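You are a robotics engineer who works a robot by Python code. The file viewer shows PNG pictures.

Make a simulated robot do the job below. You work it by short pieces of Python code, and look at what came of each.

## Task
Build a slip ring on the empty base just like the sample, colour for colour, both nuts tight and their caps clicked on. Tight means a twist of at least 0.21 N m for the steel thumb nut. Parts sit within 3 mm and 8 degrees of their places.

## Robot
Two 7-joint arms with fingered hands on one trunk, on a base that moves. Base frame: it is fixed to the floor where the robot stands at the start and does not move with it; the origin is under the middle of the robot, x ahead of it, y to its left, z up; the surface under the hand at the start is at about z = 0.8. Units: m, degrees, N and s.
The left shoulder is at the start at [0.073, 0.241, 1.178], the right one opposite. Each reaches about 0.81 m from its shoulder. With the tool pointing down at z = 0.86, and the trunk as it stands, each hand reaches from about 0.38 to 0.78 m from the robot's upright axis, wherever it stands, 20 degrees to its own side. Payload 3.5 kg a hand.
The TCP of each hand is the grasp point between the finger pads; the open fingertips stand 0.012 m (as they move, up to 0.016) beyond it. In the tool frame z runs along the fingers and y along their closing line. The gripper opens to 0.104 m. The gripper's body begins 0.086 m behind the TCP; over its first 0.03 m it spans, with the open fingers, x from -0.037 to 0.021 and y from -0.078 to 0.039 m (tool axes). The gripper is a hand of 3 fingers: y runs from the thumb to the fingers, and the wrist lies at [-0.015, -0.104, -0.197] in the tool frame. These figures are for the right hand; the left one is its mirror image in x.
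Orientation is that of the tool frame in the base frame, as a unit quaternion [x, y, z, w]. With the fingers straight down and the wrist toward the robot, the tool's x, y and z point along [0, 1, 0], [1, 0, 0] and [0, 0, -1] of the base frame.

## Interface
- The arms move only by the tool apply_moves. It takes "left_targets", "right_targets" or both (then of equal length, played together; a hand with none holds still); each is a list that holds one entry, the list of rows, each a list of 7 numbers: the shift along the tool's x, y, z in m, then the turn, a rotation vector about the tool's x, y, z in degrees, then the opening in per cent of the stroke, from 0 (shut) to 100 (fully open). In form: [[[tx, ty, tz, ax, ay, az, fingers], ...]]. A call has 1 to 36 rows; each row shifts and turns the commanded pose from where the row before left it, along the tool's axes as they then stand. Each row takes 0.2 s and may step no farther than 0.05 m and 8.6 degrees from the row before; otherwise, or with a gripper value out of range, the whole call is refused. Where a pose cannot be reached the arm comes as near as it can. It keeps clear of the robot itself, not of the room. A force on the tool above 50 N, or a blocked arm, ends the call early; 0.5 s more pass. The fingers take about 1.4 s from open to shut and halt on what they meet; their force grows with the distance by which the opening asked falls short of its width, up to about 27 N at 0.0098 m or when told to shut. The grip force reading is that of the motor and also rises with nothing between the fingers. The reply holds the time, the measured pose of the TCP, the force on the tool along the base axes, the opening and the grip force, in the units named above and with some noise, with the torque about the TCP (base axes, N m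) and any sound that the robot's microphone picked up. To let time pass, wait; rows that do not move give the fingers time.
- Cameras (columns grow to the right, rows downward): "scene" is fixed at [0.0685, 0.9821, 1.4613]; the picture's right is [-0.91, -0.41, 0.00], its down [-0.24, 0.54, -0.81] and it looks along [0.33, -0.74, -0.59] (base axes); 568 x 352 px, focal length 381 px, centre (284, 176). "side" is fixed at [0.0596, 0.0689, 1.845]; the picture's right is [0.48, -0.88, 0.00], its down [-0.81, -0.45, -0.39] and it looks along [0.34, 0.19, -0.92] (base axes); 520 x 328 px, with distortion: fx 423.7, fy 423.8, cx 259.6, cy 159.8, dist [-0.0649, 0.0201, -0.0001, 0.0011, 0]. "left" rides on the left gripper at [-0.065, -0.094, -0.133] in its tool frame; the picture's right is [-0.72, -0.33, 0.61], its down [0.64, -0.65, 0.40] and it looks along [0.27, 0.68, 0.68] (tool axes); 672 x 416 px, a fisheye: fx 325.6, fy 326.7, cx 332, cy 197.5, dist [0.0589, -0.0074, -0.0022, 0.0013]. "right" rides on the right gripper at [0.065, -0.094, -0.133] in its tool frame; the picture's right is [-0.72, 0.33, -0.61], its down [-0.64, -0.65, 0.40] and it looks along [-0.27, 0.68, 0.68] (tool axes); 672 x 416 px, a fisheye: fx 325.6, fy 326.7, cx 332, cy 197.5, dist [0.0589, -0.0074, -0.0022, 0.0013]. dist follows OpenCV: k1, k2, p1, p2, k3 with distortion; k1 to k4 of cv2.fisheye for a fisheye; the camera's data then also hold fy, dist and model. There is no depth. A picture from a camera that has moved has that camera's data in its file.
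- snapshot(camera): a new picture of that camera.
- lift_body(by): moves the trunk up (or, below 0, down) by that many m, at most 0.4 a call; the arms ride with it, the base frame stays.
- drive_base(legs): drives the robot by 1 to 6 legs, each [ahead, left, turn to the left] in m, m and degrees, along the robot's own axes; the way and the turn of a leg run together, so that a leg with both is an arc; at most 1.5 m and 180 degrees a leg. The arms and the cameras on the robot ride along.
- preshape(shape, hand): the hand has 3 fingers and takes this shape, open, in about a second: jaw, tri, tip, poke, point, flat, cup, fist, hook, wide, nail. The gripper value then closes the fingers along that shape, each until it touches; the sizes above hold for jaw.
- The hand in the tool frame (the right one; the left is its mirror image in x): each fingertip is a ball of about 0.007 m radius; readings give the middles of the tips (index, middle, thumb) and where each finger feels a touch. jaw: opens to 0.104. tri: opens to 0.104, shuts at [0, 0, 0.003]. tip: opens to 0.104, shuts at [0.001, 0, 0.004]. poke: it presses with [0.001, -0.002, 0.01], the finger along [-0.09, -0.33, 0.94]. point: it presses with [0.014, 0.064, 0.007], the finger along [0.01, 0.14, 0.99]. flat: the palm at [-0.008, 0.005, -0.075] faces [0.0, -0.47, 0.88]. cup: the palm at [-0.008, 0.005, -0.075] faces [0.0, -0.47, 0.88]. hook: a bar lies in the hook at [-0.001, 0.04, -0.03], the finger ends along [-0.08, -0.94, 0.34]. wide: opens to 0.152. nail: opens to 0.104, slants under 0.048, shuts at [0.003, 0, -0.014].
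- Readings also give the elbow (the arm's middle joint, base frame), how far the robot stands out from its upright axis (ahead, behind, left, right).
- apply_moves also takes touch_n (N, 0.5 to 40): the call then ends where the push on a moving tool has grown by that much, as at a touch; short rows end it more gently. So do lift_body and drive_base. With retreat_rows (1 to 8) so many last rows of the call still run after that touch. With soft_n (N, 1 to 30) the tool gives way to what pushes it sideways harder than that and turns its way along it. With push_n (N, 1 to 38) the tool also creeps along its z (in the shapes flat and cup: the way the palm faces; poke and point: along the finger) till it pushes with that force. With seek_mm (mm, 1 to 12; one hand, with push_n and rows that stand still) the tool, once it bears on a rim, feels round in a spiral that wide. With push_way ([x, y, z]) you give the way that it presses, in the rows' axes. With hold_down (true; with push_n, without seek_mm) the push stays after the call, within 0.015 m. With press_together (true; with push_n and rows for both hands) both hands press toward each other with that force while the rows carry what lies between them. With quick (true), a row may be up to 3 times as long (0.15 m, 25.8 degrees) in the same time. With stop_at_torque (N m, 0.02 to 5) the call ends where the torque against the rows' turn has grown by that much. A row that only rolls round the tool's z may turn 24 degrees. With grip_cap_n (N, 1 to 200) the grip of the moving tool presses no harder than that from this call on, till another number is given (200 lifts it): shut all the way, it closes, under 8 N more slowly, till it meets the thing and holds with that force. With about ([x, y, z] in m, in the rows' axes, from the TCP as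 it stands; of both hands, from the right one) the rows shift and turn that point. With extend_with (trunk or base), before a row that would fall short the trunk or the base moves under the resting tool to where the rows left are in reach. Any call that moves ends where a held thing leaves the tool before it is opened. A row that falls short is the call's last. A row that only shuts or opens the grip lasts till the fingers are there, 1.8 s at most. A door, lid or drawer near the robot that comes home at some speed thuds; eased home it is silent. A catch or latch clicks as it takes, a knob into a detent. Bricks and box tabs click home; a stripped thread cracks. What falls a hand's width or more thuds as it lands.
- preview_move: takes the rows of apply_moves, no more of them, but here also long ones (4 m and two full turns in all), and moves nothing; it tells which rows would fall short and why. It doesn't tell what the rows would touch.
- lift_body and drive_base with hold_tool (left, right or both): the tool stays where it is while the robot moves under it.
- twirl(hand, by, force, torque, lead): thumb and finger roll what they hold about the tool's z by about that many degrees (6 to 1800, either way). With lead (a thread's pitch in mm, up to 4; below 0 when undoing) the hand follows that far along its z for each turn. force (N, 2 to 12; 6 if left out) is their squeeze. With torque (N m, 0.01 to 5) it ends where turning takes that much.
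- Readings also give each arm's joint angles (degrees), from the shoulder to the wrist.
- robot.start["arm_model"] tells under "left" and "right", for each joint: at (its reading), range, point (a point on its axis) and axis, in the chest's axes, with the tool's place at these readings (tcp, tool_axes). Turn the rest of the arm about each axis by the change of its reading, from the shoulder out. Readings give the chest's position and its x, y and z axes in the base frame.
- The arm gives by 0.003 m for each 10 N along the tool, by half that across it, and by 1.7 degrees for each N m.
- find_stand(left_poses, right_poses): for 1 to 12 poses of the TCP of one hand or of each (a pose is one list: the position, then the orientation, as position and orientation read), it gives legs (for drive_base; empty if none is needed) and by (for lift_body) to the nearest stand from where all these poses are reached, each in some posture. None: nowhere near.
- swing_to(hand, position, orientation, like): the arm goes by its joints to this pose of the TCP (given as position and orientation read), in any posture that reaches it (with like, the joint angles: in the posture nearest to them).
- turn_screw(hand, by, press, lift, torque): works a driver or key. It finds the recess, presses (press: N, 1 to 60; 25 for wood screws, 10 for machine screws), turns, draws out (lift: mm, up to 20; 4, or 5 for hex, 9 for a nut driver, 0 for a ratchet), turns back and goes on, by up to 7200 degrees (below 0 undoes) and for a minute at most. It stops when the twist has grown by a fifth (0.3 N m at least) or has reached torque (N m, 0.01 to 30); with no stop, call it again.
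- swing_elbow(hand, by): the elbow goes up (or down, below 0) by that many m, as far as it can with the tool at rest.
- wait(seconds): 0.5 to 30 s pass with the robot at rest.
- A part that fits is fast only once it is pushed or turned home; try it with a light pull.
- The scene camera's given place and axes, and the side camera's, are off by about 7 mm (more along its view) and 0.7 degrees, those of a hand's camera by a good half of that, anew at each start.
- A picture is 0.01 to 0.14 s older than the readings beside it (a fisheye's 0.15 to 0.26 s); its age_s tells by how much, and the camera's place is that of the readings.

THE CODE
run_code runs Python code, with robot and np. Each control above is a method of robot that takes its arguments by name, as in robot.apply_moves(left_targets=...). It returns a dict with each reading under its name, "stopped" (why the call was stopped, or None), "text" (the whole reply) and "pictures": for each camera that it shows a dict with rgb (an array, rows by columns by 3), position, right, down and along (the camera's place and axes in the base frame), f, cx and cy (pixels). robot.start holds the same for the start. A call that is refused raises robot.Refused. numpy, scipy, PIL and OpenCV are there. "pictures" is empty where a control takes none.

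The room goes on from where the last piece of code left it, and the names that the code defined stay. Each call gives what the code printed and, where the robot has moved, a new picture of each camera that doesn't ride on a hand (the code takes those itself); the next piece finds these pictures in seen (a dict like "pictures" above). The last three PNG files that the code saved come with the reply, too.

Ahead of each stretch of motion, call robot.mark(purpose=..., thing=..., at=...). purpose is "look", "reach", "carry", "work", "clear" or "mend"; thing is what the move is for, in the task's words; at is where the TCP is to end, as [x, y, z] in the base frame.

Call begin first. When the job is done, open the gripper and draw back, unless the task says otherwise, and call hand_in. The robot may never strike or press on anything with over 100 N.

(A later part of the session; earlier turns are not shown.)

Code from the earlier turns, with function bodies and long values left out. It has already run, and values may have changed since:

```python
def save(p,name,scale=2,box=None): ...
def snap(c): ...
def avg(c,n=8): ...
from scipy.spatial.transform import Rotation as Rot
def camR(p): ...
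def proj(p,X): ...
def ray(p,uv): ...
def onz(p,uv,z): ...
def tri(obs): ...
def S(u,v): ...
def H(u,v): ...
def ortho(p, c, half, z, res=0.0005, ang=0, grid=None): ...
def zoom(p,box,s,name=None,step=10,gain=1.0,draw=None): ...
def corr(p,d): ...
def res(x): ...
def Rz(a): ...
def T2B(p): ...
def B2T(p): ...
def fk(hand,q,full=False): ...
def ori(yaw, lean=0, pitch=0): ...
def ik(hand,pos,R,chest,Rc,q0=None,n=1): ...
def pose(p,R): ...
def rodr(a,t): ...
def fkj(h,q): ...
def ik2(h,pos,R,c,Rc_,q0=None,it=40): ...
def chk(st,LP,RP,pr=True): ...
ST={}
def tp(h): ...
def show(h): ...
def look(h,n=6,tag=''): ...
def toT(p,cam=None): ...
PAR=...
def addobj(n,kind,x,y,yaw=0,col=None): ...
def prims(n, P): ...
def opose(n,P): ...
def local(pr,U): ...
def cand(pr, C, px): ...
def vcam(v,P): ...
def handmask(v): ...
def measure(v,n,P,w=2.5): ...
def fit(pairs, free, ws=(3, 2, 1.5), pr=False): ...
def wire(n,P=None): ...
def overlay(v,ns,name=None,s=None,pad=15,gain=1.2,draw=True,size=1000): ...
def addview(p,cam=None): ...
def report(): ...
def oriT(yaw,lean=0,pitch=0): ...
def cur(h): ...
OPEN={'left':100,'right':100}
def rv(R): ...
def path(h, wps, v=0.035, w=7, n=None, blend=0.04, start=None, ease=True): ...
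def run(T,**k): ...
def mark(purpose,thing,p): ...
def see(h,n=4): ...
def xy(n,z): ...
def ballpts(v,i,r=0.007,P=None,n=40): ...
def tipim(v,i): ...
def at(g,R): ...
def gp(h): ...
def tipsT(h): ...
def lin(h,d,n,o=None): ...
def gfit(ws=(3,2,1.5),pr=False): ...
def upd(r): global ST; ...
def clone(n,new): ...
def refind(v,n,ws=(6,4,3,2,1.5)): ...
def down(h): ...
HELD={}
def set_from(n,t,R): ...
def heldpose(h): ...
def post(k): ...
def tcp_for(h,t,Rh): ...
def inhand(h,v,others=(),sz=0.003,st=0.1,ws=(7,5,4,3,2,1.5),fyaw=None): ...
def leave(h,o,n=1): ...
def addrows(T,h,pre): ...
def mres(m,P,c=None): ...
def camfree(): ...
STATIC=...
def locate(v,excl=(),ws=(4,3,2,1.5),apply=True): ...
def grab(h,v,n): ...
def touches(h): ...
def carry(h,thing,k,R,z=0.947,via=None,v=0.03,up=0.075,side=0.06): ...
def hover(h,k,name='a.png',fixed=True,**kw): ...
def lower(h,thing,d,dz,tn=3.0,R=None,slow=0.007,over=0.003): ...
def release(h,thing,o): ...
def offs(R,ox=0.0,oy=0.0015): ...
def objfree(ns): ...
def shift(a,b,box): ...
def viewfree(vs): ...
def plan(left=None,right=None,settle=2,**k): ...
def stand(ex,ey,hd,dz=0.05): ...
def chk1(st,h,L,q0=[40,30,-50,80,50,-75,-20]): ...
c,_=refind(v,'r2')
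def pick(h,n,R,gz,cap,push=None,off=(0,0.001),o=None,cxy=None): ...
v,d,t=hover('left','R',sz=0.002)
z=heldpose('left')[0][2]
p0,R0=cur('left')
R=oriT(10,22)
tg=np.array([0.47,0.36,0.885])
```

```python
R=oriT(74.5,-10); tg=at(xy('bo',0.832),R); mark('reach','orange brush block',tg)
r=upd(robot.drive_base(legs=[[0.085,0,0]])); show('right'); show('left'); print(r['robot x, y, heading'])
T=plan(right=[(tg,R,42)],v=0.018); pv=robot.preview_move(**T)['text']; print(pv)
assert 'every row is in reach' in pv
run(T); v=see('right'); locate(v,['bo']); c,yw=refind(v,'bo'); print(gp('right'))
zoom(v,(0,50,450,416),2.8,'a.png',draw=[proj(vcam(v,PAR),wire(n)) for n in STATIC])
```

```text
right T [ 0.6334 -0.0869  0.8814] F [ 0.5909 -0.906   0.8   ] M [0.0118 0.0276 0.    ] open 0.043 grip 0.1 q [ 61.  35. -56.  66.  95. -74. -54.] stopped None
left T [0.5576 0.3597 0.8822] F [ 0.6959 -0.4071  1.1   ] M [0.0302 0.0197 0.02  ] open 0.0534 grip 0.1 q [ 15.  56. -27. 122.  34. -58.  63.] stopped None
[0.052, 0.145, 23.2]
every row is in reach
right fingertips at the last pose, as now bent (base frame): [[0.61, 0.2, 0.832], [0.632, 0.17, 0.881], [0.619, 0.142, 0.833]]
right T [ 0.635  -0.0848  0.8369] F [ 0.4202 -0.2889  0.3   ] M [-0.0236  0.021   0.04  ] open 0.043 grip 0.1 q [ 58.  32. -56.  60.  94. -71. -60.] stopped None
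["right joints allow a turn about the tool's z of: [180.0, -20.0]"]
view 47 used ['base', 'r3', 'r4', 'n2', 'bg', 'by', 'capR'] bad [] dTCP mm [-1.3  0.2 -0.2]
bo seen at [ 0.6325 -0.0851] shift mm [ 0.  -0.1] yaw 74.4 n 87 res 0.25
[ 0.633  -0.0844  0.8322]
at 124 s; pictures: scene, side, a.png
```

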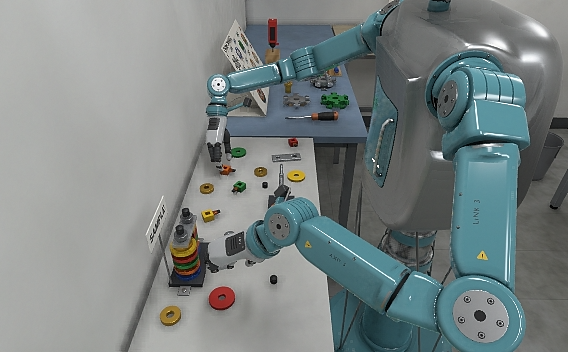

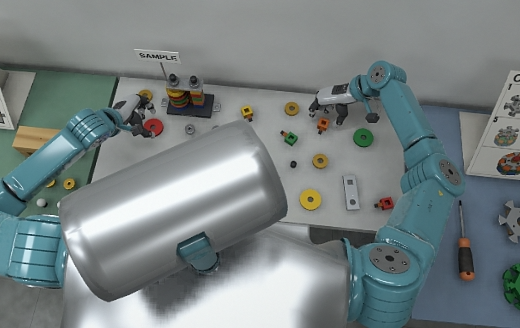

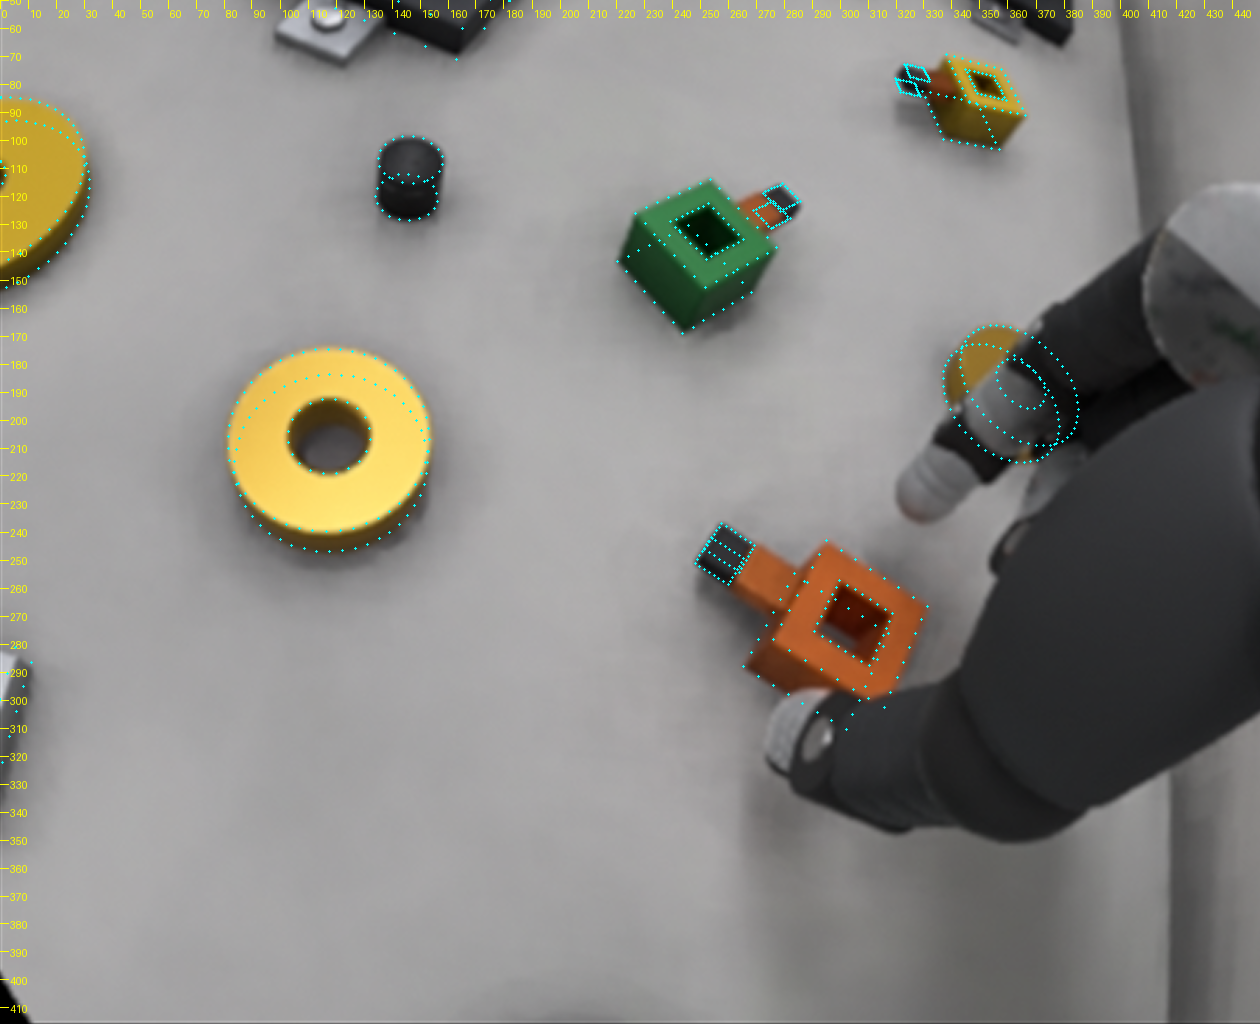

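```python
R=oriT(74.4,-10); mark('reach','orange brush block',at([*c,0.8118],R))
v=pick('right','bo',R,0.8118,8,off=offs(R,0.001),cxy=c)
assert ST['right_gripper_force']>5
def sq(h,lean,yaw=-0.4):
    R=oriT(0,lean); return Rz(yaw-np.degrees(Rot.from_matrix(R@HELD[h][1]).as_euler('XYZ')[2]))@R
R=sq('right',-10); mark('carry','orange brush block',tcp_for('right',[*post('S'),0.947],R))
p0=cur('right')[0]
run(plan(right=[(p0+[0,0,0.06],None,0)],v=0.025,settle=0))
r=upd(robot.drive_base(legs=[[-0.085,0,0]])); show('right'); print(r['robot x, y, heading'])
p0=cur('right')[0]; tgt=tcp_for('right',[*post('S'),0.947],R)
T=plan(right=[(tgt+[0.025,-0.05,0.012],R,0),(tgt,R,0)],v=0.03); pv=robot.preview_move(**T)['text']; print(pv)
assert 'every row is in reach' in pv
run(T); v,d,t=hover('right','S',sz=0.0015)
```

```text
shift [ -1.1   1.1 -20.4]
right T [ 0.6317 -0.0846  0.8165] F [-0.9585  0.302   0.6   ] M [ 0.0512 -0.0328 -0.01  ] open 0.0213 grip 7.7 q [ 57.  30. -55.  56.  94. -70. -63.] stopped None
["right joints allow a turn about the tool's z of: [180.0, -20.0]"]
touch [[0.0013, 0.011, 0.0044], None, [0.0, -0.0145, 0.0034]] tips [[0.001, 0.0149, 0.0037], [-0.0091, -0.0028, -0.0548], [0.0007, -0.0213, 0.0033]]
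view 48 used ['r4', 'n2', 'bg', 'by', 'capR'] bad [] dTCP mm [-0.4  1.7  0.2]
G [ 0.6305 -0.0827  0.8123]
bo seen at [ 0.6314 -0.0883] shift mm [-1.1 -3.3] yaw 74.9 n 50 res 0.28
in hand [-0.0043 -0.0052  0.0156]
right T [ 0.6334 -0.0841  0.8773] F [0.6565 0.2626 0.1   ] M [ 0.0131  0.0053 -0.02  ] open 0.0213 grip 7.9 q [ 60.  35. -54.  66.  94. -74. -54.] stopped None
["right joints allow a turn about the tool's z of: [190.0, -30.0]"]
right T [ 0.5489 -0.0852  0.8761] F [ 0.906  -0.1707  0.1   ] M [ 0.0053 -0.0131 -0.01  ] open 0.0213 grip 7.6 q [ 60.  35. -54.  66.  94. -74. -54.] stopped None
[-0.0244, 0.1113, 23.3]
every row is in reach
right fingertips at the last pose, as now bent (base frame): [[0.408, 0.262, 0.96], [0.401, 0.236, 1.02], [0.376, 0.247, 0.96]]
right T [0.4628 0.0779 0.963 ] F [ 0.0525 -0.1313  0.1   ] M [ 0.0276 -0.0118  0.    ] open 0.0196 grip 8.3 q [  54.   22.  -62.  123.   24. -100.   76.] stopped None
["right joints allow a turn about the tool's z of: [20.0, -240.0]"]
touch [[0.0006, 0.0109, 0.0041], None, [0.0009, -0.0156, 0.0035]] tips [[0.001, 0.0149, 0.0037], [-0.009, -0.0023, -0.0596], [0.0007, -0.0211, 0.0034]]
view 49 used ['base', 'dgreen', 'dred', 'r4', 'n1', 'n2', 'by', 'capL'] bad [] dTCP mm [-0.7 -0.4  0.5]
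held [0.4576 0.0767 0.9478] tilt/yaw [ 1.7 -0.2 -1.8] sd [0.8, 0.3, 0.9, 22.9, 29.8, 16.7] [(49, 0.17)]
post - part mm [ 0.8 -0. ]
at 134 s; pictures: scene, side, a.png
```

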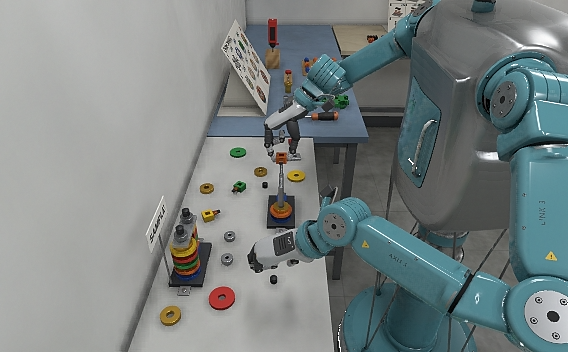

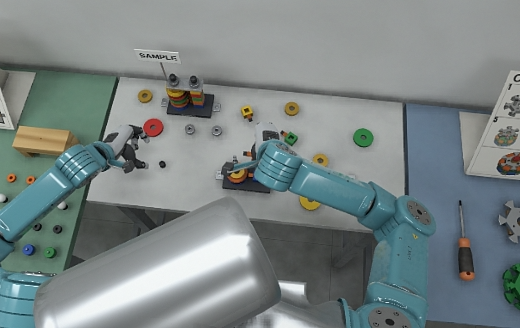

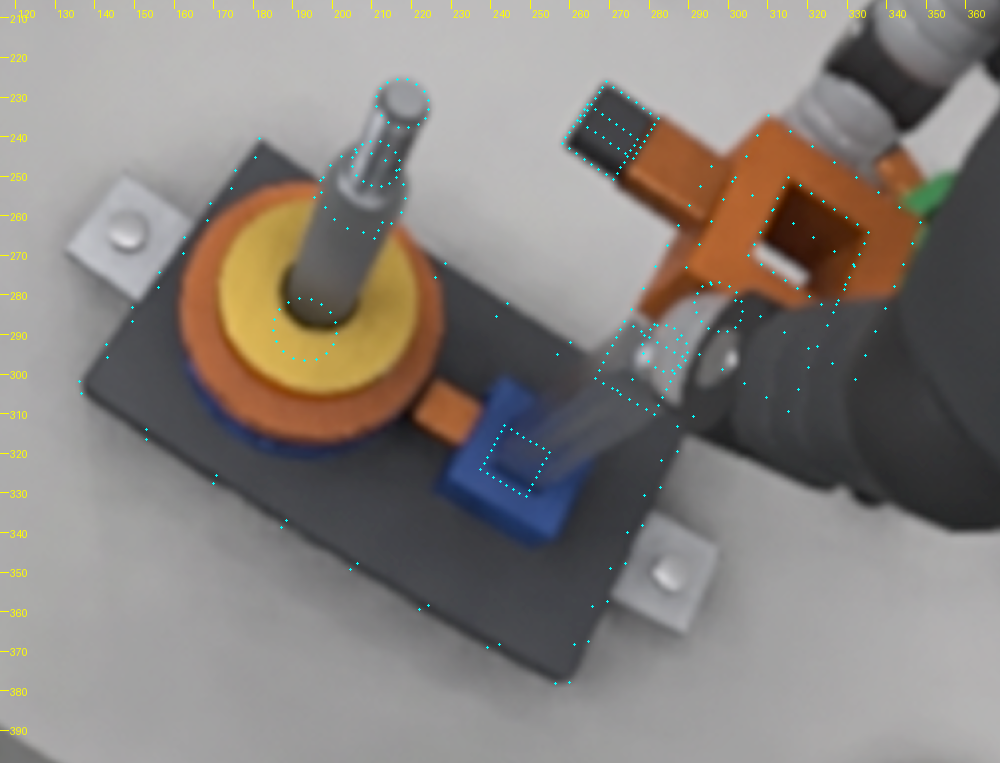

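```python
h='right'; p0,R0=cur(h); R1=Rz(1.2)@R0
mark('carry','orange brush block',p0+[0,0,-0.117])
p1=p0+np.r_[d,-0.003]+R0@HELD[h][0]-R1@HELD[h][0]
rows=path(h,[(p1,R1,None)],n=1)[0]; s=R1.T@np.array([0,0,-1.]); rows+=[[*map(float,s*0.058/12),0,0,0,0]]*12
run({'right_targets':[rows]},touch_n=3.5,grip_cap_n=5); touches(h); print(heldpose(h)[0])
assert ST['stopped'] is None
p0,R0=cur(h); Q=np.array([0.0007,0,0.0038]); q0=p0+R0@Q; rows=[]; pp,Rp=p0,R0
for k in range(1,7):
    Rk=R0@Rot.from_euler('y',15*k/6,degrees=True).as_matrix(); pk=q0+[0,0,-0.002*k]-Rk@Q
    rows.append([float(x) for x in np.r_[Rp.T@(pk-pp),np.degrees(rv(Rp.T@Rk)),0]]); pp,Rp=pk,Rk
print('lean dir',Rk@[0,0,-1])
run({'right_targets':[rows+[[0]*7]*2]},touch_n=6); touches(h)
v=see(h); v['skip']={'base':(2,)}; locate(v,['dred','capL'])
HELD[h]=(Rk.T@(p0+R0@HELD[h][0]+[0,0,-0.012]-pk),Rk.T@R0@HELD[h][1])
t,_=inhand(h,v,sz=0.002); overlay(v,['hright','base'],'a.png')
```

```text
right T [0.4639 0.0798 0.9033] F [ 0.1576 -0.3939 -0.1   ] M [-0.0486 -0.0118 -0.01  ] open 0.0204 grip 4.9 q [ 49.  25. -66. 118.  17. -89.  76.] stopped None
["right joints allow a turn about the tool's z of: [90.0, -230.0]"]
touch [[0.0001, 0.0108, 0.0043], None, [0.0011, -0.015, 0.0028]] tips [[0.0001, 0.0156, 0.0039], [-0.0086, -0.0031, -0.0573], [0.0007, -0.0211, 0.0034]]
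[0.4593 0.0789 0.8876]
lean dir [ 0.0057 -0.425   0.9052]
right T [0.463  0.0782 0.89  ] F [-1.2736  3.3746  1.3   ] M [-0.0184  0.0079 -0.02  ] open 0.0217 grip 4.9 q [ 40.  32. -61. 119.  19. -70.  79.] stopped None
["right joints allow a turn about the tool's z of: [110.0, -50.0]"]
touch [[0.0007, 0.0103, 0.0036], None, [0.0013, -0.0167, 0.0033]] tips [[0.0001, 0.0156, 0.0039], [-0.0086, -0.0031, -0.0573], [0.0007, -0.0211, 0.0034]]
view 50 used ['base', 'r4', 'n1', 'n2', 'by'] bad [] dTCP mm [ 0.2 -0.2 -0. ]
held [0.4586 0.0773 0.8743] tilt/yaw [ 2.2  1.1 -1.2] sd [0.9, 0.4, 1.1, 18.4, 31.1, 11.0] [(44, 0.14)]
at 138 s; pictures: scene, side, a.png
```

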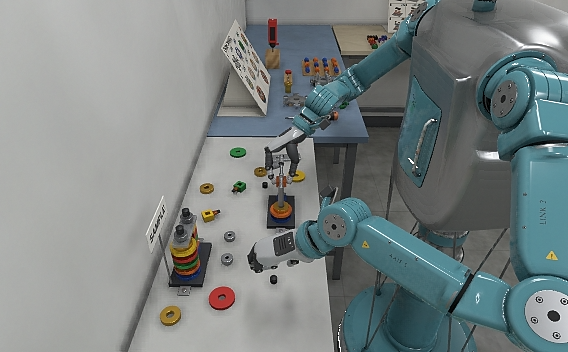

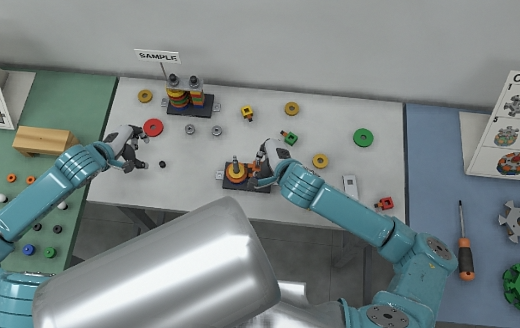

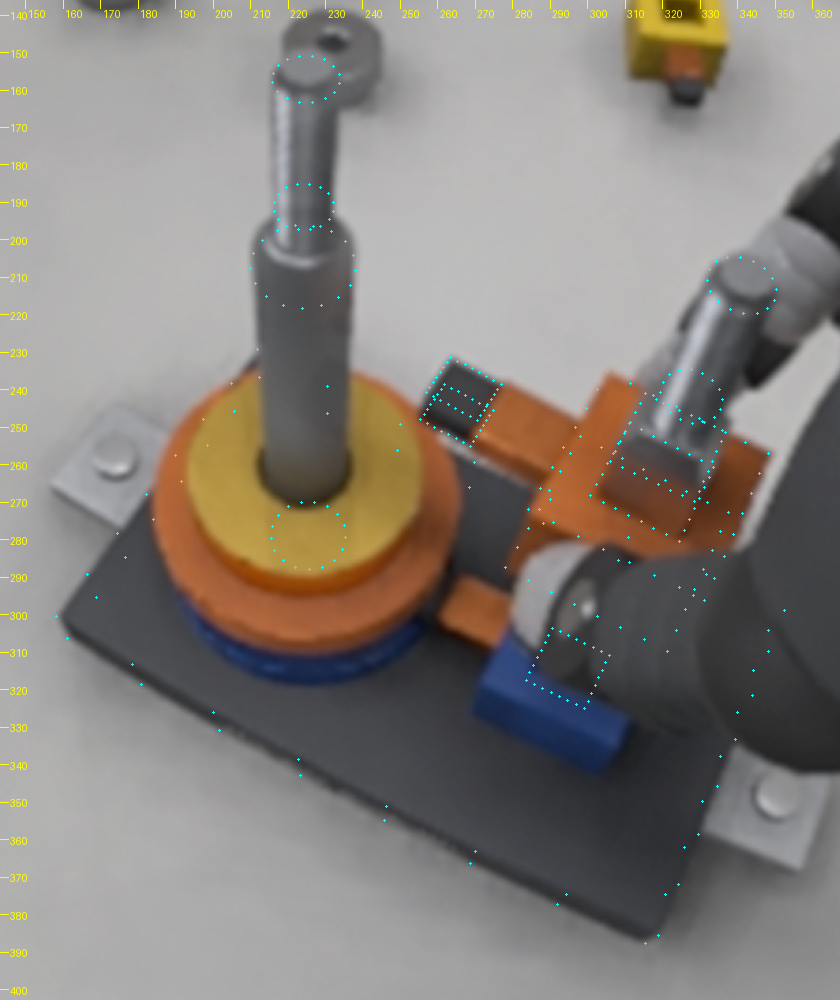

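```python
lower('right','orange brush block',np.array([-0.0004,0.0008]),t[2]-0.8305,tn=4.5)
v=see(h); v['skip']={'base':(2,)}; overlay(v,['base'],'a.png',pad=10)
```

```text
right T [0.4635 0.0782 0.8438] F [-1.0899 -0.5121  3.8   ] M [ 0.    0.   -0.01] open 0.0218 grip 5.1 q [ 37.  32. -64. 113.  14. -62.  79.] stopped None
["right joints allow a turn about the tool's z of: [120.0, -350.0]"]
touch [[0.0004, 0.0099, 0.0046], None, [0.0014, -0.0155, 0.0034]] tips [[0.0001, 0.0156, 0.0039], [-0.0086, -0.0031, -0.0573], [0.0007, -0.0211, 0.0034]]
part at [0.4589 0.0776 0.8281]
at 142 s; pictures: scene, side, a.png
```

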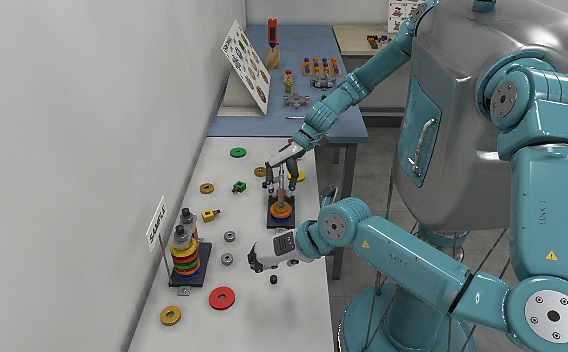

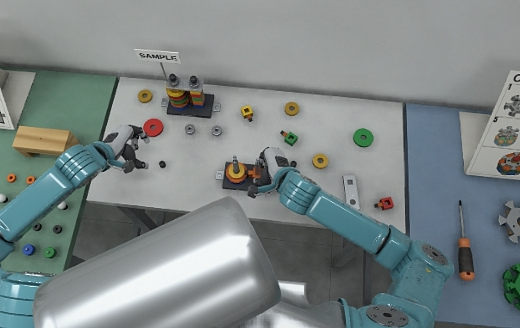

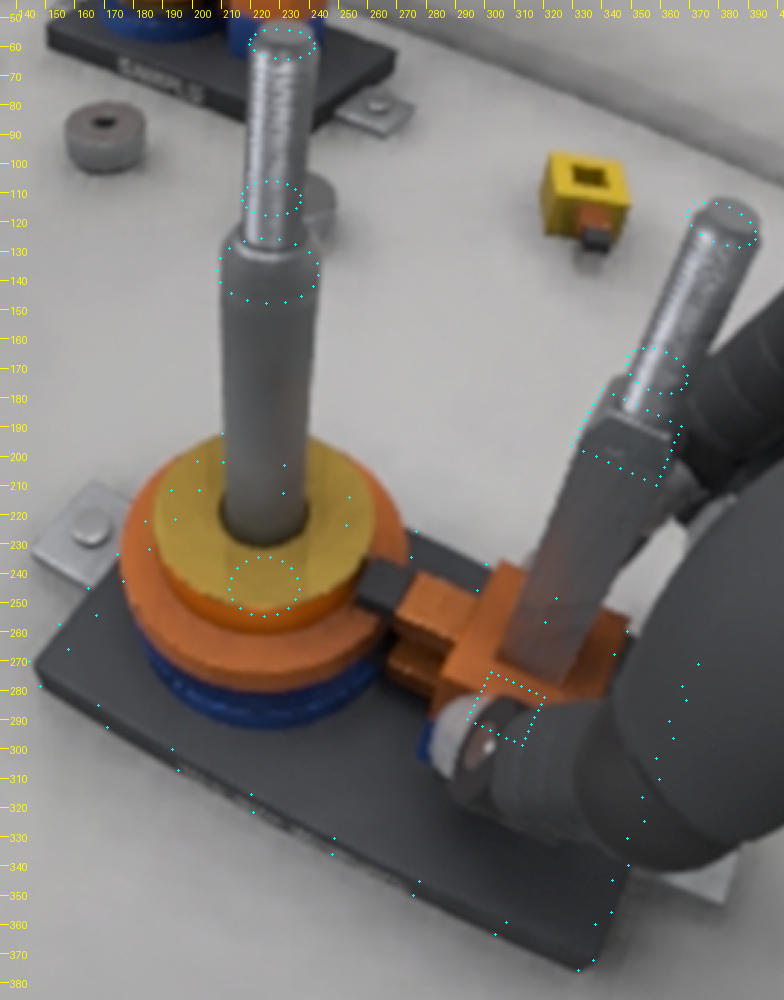

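```python
release('right','orange brush block',42)
p0,R0=cur('right'); R=oriT(20,0); tg=at(xy('dgreen',0.835),R)
mark('reach','green disc',tg)
run(plan(right=[(p0+[0,-0.05,0.03],None,50),(tg+[-0.02,0.02,0.03],R,70),(tg,R,80)],v=0.032,settle=0))
r=upd(robot.preshape(shape='jaw',hand='right')); OPEN['right']=100; show('right'); touches('right')
v=see('right'); locate(v,['dgreen']); c,_=refind(v,'dgreen'); print(gp('right'))
zoom(v,(0,50,450,416),2.8,'a.png',draw=[proj(vcam(v,PAR),wire(n)) for n in STATIC])
vl=see('left'); zoom(vl,(420,0,672,200),5,'b.png')
```

```text
right T [0.4625 0.0782 0.8432] F [ 0.2758  0.6434 -0.7   ] M [-0.0315  0.0026 -0.01  ] open 0.0433 grip 0.1 q [ 37.  32. -64. 113.  14. -62.  79.] stopped None
["right joints allow a turn about the tool's z of: [120.0, -350.0]"]
right T [ 0.6049 -0.1956  0.8383] F [-0.6303 -0.709   1.    ] M [0.0446 0.0026 0.02  ] open 0.0847 grip 0.0 q [ 59.  50. -68.  78.  63. -41.  10.] stopped None
["right joints allow a turn about the tool's z of: [130.0, -60.0]"]
right T [ 0.6048 -0.1958  0.8383] F [-0.6697 -0.0394  0.6   ] M [-0.0039 -0.0092  0.01  ] open 0.0966 grip 0.1 q [ 59.  50. -68.  78.  62. -41.  10.] stopped None
touch None tips [[0.0055, 0.0574, 0.0033], [-0.0107, 0.0538, 0.0038], [0.0004, -0.0594, 0.0017]]
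view 52 used ['r3', 'r4', 'bg'] bad [] dTCP mm [-0.7  0.5 -0.1]
dgreen seen at [ 0.6047 -0.196 ] shift mm [-0.4  0.2] yaw 0.0 n 90 res 0.21
[ 0.6041 -0.1953  0.8337]
at 147 s; pictures: scene, side, a.png, b.png
```

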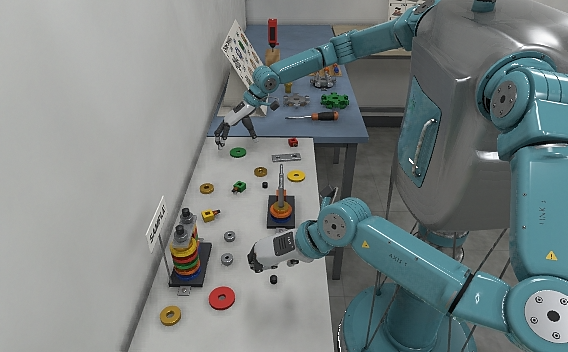

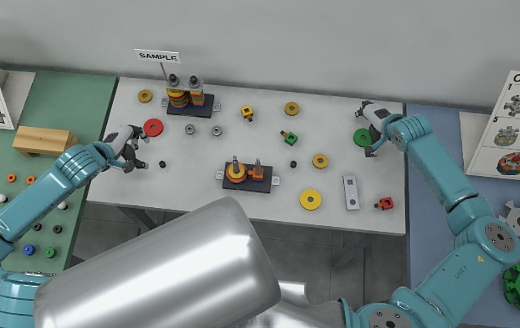

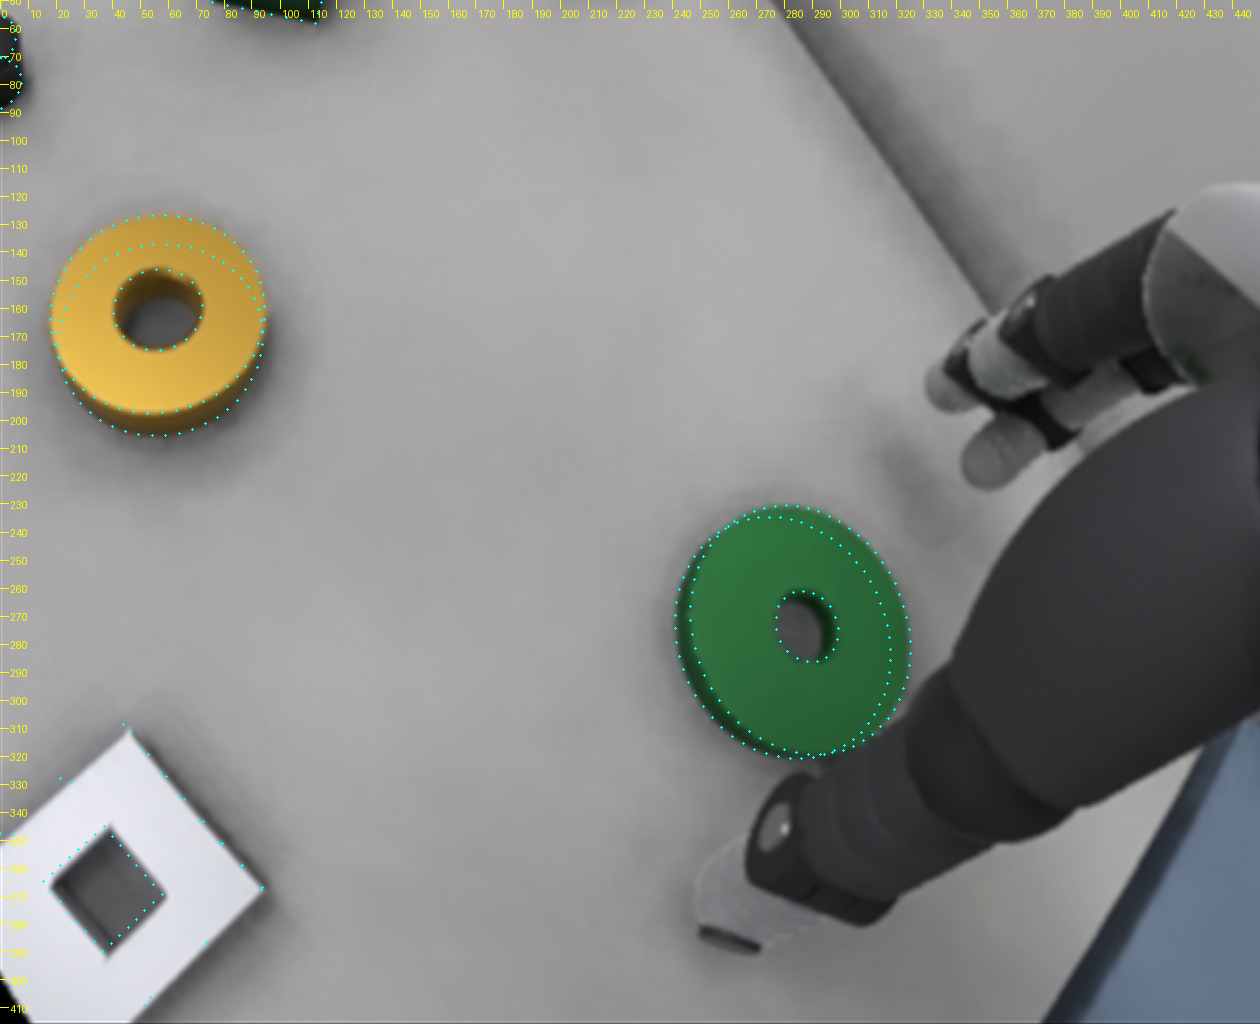

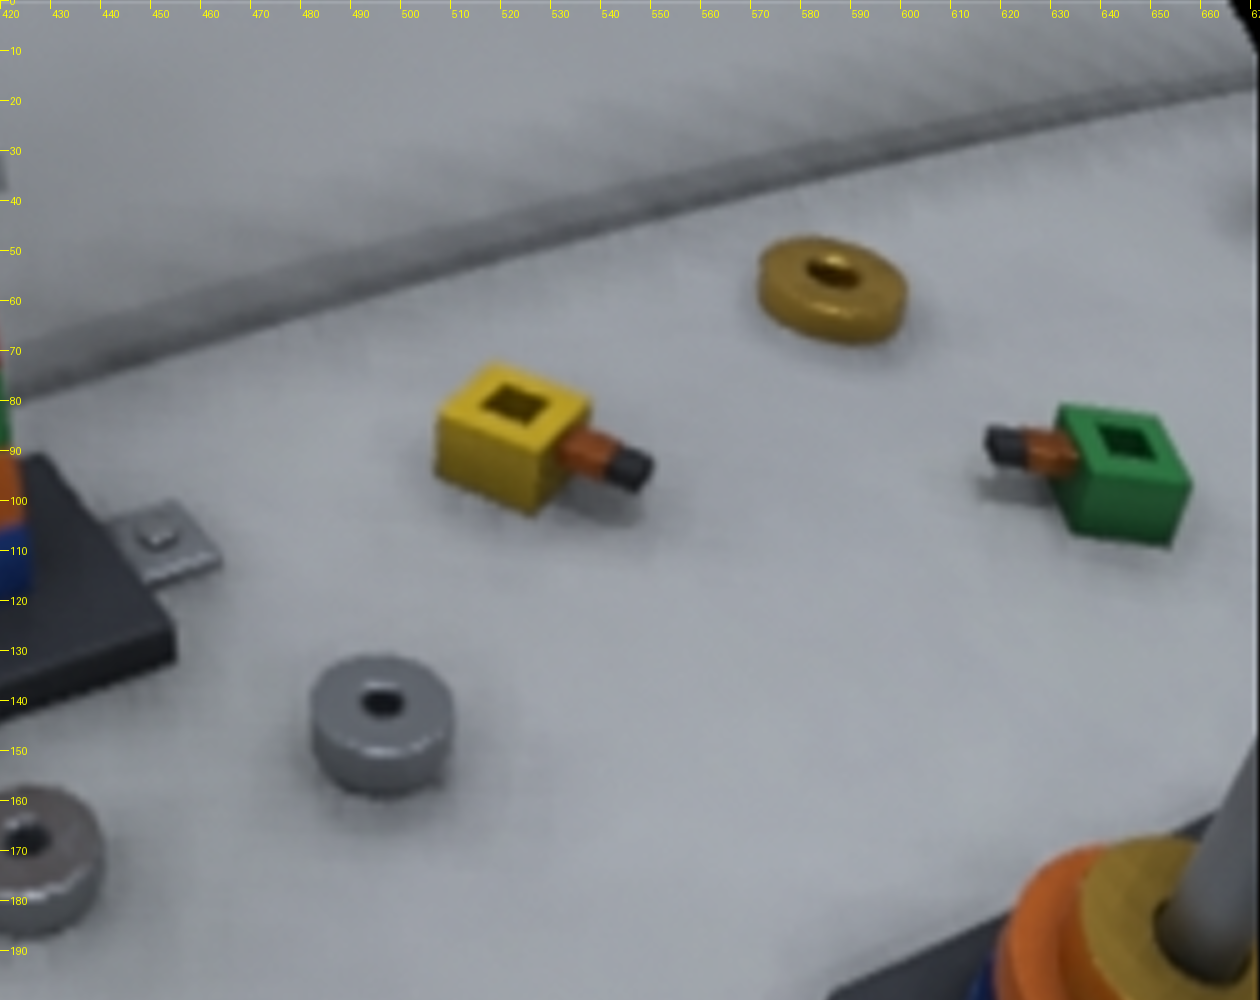

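```python
R=oriT(20,0); mark('reach','green disc',at([*c,0.8085],R))
v=pick('right','dgreen',R,0.809,8,push=3,off=offs(R,0.002,0.001),cxy=c,o=63)
overlay(v,['hright'],'a.png',pad=30)
T=carry('right','green disc','R',oriT(20,0),z=0.951,up=0.08); print(len(T['right_targets'][0]),robot.preview_move(**T)['text'])
```

```text
shift [  0.9   1.5 -24.7]
right T [ 0.6076 -0.195   0.8138] F [ 0.3545 -0.6959 -0.7   ] M [-0.021  -0.0236 -0.01  ] open 0.0667 grip 0.0 q [ 57.  47. -68.  74.  62. -38.   8.] stopped None
["right joints allow a turn about the tool's z of: [120.0, -50.0]"]
right T [ 0.6072 -0.194   0.8127] F [-0.5909 -0.6171  2.8   ] M [-0.0118  0.0486  0.    ] open 0.046 grip 8.3 q [ 57.  47. -68.  74.  62. -38.   8.] stopped None
["right joints allow a turn about the tool's z of: [120.0, -50.0]"]
touch [[0.0038, 0.024, 0.0041], [-0.0109, 0.0235, 0.004], [0.0006, -0.0278, 0.0039]] tips [[0.0053, 0.0295, 0.004], [-0.0109, 0.0288, 0.0046], [-0.0003, -0.0334, 0.0031]]
view 54 used ['r4'] bad [] dTCP mm [-0.7  0.7 -0.7]
G [ 0.6065 -0.1932  0.8075]
dgreen seen at [ 0.604  -0.1973] shift mm [-1.1 -1.1] yaw 0.0 n 52 res 0.27
in hand [-0.0029 -0.0038  0.0114]
19 every row is in reach
right fingertips at the last pose, as now bent (base frame): [[0.389, 0.329, 0.956], [0.4, 0.317, 0.956], [0.348, 0.282, 0.957]]
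at 151 s; pictures: scene, side, a.png
```

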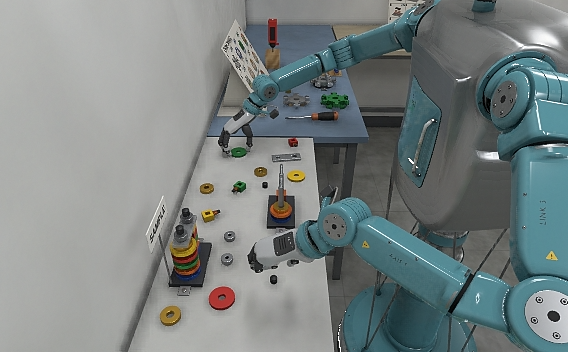

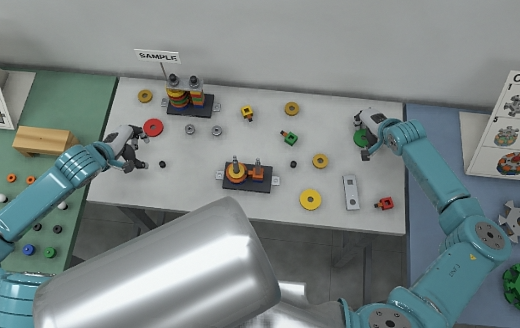

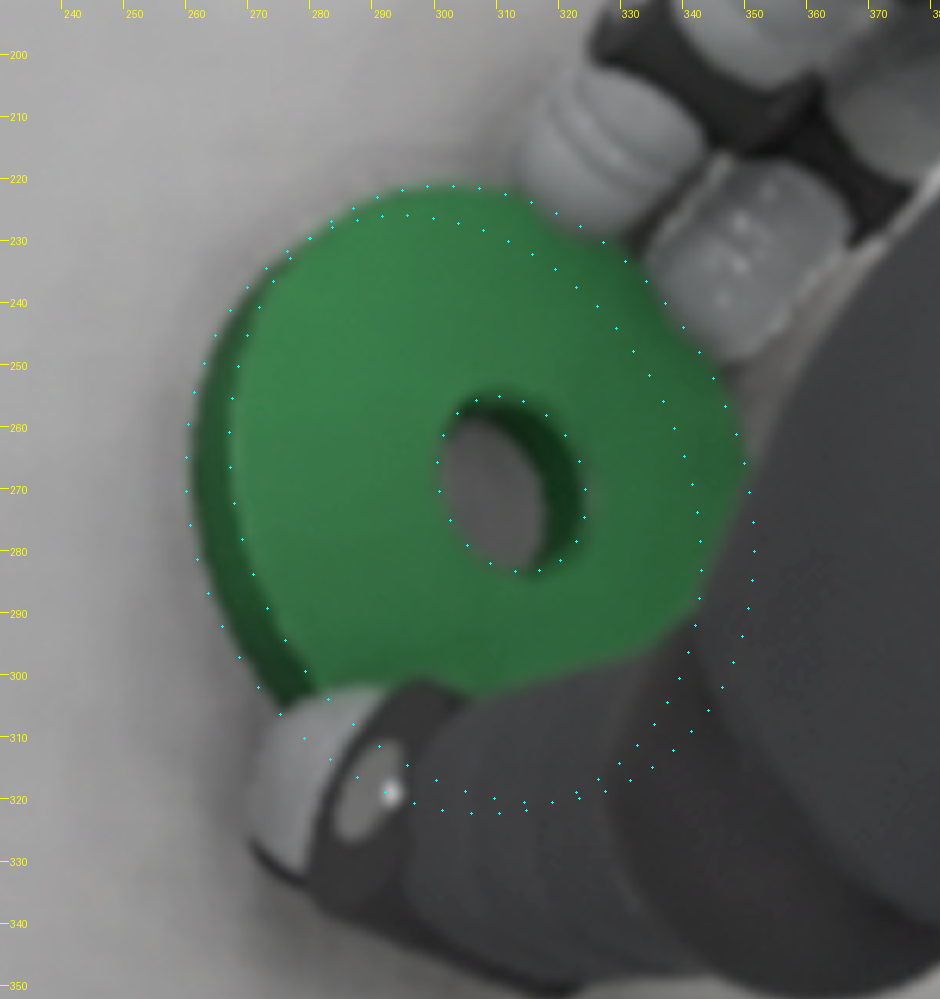

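```python
run(carry('right','green disc','R',oriT(20,0),z=0.951,up=0.08,side=0.11))
v,d,t=hover('right','R',sz=0.003)
vsc=addview(avg('scene',4),'scene'); t,_=inhand('right',v,[vsc],ws=(3,2,1.5)); d=post('R')-t[:2]; print(d*1000)
```

```text
right T [ 0.5967 -0.1704  0.8994] F [ 0.4858  0.1182 -0.2   ] M [-0.0092  0.0039 -0.02  ] open 0.0234 grip 0.1 q [ 62.  52. -65.  90.  58. -51.  18.] stopped stopped in row 6 (right hand): the held thing left the tool; the commanded pose is now the measured one
["right joints allow a turn about the tool's z of: [140.0, -80.0]", 'stopped in row 6 (right hand): the held thing left the tool; the commanded pose is now the measured one']
touch None tips [[0.0061, 0.018, 0.0041], [-0.0116, 0.0189, 0.0037], [-0.0003, -0.0194, 0.0024]]
view 55 used ['r3', 'r4', 'bg', 'capR'] bad [] dTCP mm [0.6 0.2 0.3]
held [ 0.5948 -0.1741  0.8883] tilt/yaw [ 0.1 -0.3 -0. ] sd [4.0, 4.0, 3.0, 100.0, 100.0] []
post - part mm [-136.1  304.8]
held [ 0.5948 -0.1741  0.8883] tilt/yaw [ 0.1 -0.3 -0. ] sd [4.0, 4.0, 3.0, 100.0, 100.0] []
[-136.0978  304.7946]
at 154 s; pictures: scene, side, a.png
```

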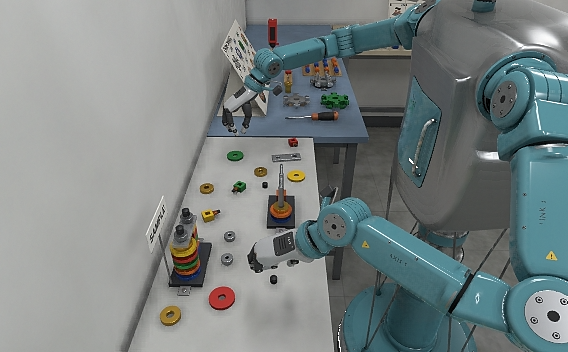

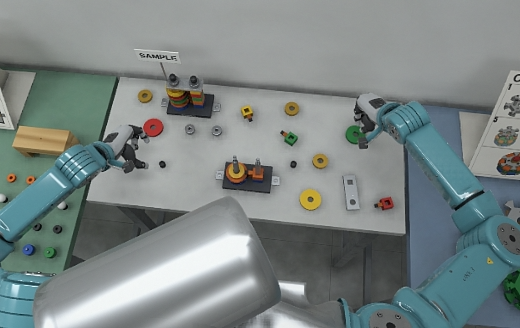

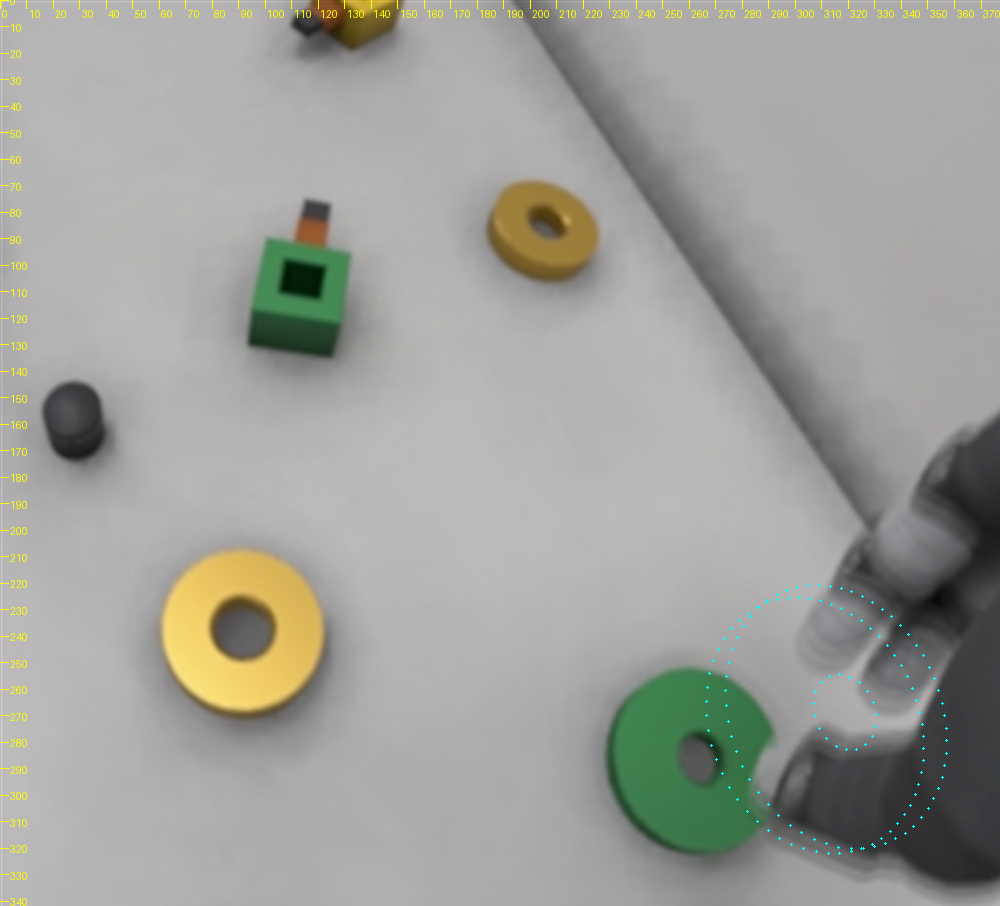

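```python
clone('dgreen','dgreen2'); c=onz(vcam(v,PAR),(262,286),0.8083); PAR['dgreen2.x'],PAR['dgreen2.y']=c[:2]
vsc=addview(avg('scene',4),'scene'); fit([(v,'dgreen2'),(vsc,'dgreen2')],objfree(['dgreen2']),(5,3,2,1.5)); print(xy('dgreen2',0))
R=oriT(20,0); tg=at(xy('dgreen2',0.825),R); mark('mend','green disc',tg)
run(plan(right=[(tg+[0,0,0.03],R,68),(tg,R,66)],v=0.014,blend=0.015))
v=see('right'); locate(v); c,_=refind(v,'dgreen2'); print(gp('right')); touches('right'); overlay(v,['tmp'],'a.png',pad=40)
```

```text
[ 0.6116 -0.1749  0.    ]
right T [ 0.6103 -0.1738  0.8286] F [ 0.2232  0.0131 -0.6   ] M [-0.0236  0.021   0.    ] open 0.0668 grip 0.0 q [ 57.  46. -66.  77.  59. -42.  12.] stopped None
["right joints allow a turn about the tool's z of: [120.0, -50.0]"]
view 58 used ['r3', 'r4', 'bg'] bad [] dTCP mm [ 0.9 -0.   1. ]
dgreen2 seen at [ 0.6116 -0.1749] shift mm [-0.  0.] yaw 0.0 n 70 res 0.25
[ 0.6112 -0.1738  0.8251]
touch None tips [[0.0056, 0.0406, 0.0035], [-0.0119, 0.0412, 0.0041], [-0.0002, -0.0422, 0.0028]]
at 156 s; pictures: scene, side, a.png
```

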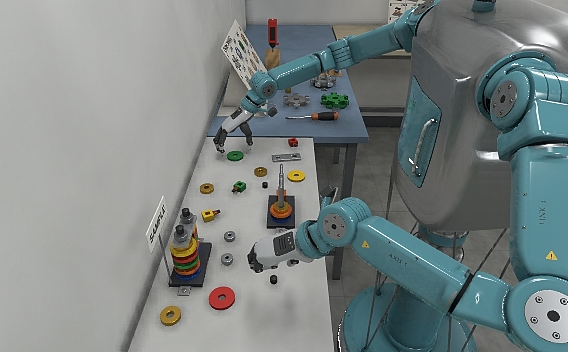

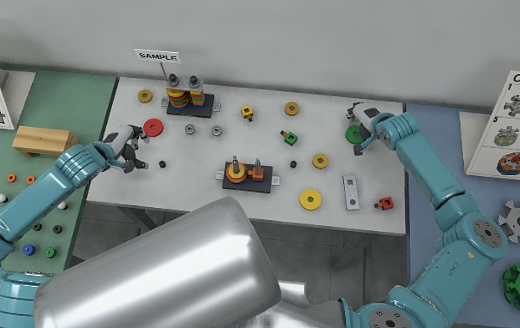

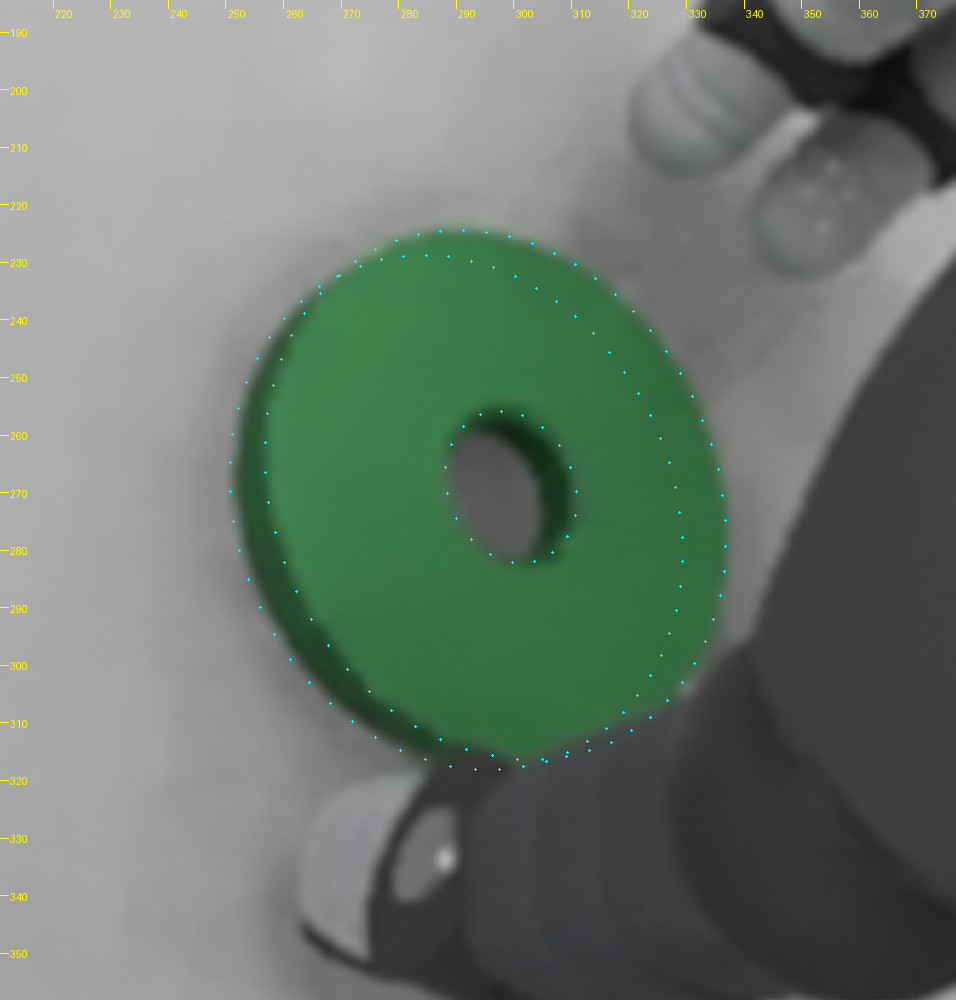

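```python
h='right'; R=oriT(20,0); tg=at(np.r_[c+offs(R,0.0015,0.0005),0.8078],R); p0=cur(h)[0]; mark('mend','green disc',tg)
rows=path(h,[(np.r_[tg[:2],p0[2]-0.4*(p0[2]-tg[2])],R,60),(tg,R,60)],v=0.006,blend=0.003)[0]
run({'right_targets':[rows]})
run({'right_targets':[[[0]*6+[60]]*4]},push_n=12,push_way=down(h)); touches(h); print(tipsT(h))
run({'right_targets':[[[0]*7]*5]},push_n=12,push_way=down(h),grip_cap_n=8); touches(h); print(tipsT(h))
v=see(h); locate(v); print(gp(h)); grab(h,v,'dgreen2'); overlay(v,['hright'],'a.png',pad=30)
```

```text
right T [ 0.6109 -0.1741  0.8118] F [-0.0263 -1.0767  2.4   ] M [ 0.0328 -0.1011  0.02  ] open 0.0619 grip 0.1 q [ 56.  44. -66.  74.  58. -40.  10.] stopped None
["right joints allow a turn about the tool's z of: [120.0, -50.0]"]
right T [ 0.6126 -0.1726  0.8119] F [-0.5121 -0.4333 12.7   ] M [ 0.0039 -0.067  -0.05  ] open 0.0615 grip 0.0 q [ 56.  44. -66.  73.  58. -40.  10.] stopped None
["right joints allow a turn about the tool's z of: [110.0, -50.0]"]
touch [[0.0098, 0.0404, 0.0114], [-0.0086, 0.0373, 0.0122], [0.0039, -0.0447, 0.0115]] tips [[0.0058, 0.037, 0.0036], [-0.0109, 0.0365, 0.0037], [0.0001, -0.0396, 0.0027]]
[[ 0.6453 -0.1545  0.8084]
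 [ 0.6506 -0.1703  0.8084]
 [ 0.5753 -0.186   0.809 ]]
right T [ 0.6138 -0.1729  0.811 ] F [ 0.9454  0.6828 11.    ] M [ 0.1208 -0.0735 -0.03  ] open 0.0512 grip 0.0 q [ 56.  44. -66.  73.  58. -39.  10.] stopped None
["right joints allow a turn about the tool's z of: [110.0, -50.0]"]
touch [[0.0102, 0.0329, 0.0133], None, [0.0039, -0.0415, 0.0104]] tips [[0.0056, 0.0311, 0.0038], [-0.0111, 0.0288, 0.0036], [-0.0007, -0.037, 0.0042]]
[[ 0.6412 -0.157   0.8074]
 [ 0.6447 -0.1735  0.8077]
 [ 0.5793 -0.1862  0.8065]]
view 59 used ['r3', 'r4', 'bg'] bad [] dTCP mm [ 0.   0.6 -0.6]
[ 0.6139 -0.1723  0.8059]
dgreen2 seen at [ 0.6082 -0.1752] shift mm [-3.4 -0.3] yaw 0.0 n 55 res 0.32
in hand [-0.0009 -0.0064  0.0097]
at 160 s; pictures: scene, side, a.png
```

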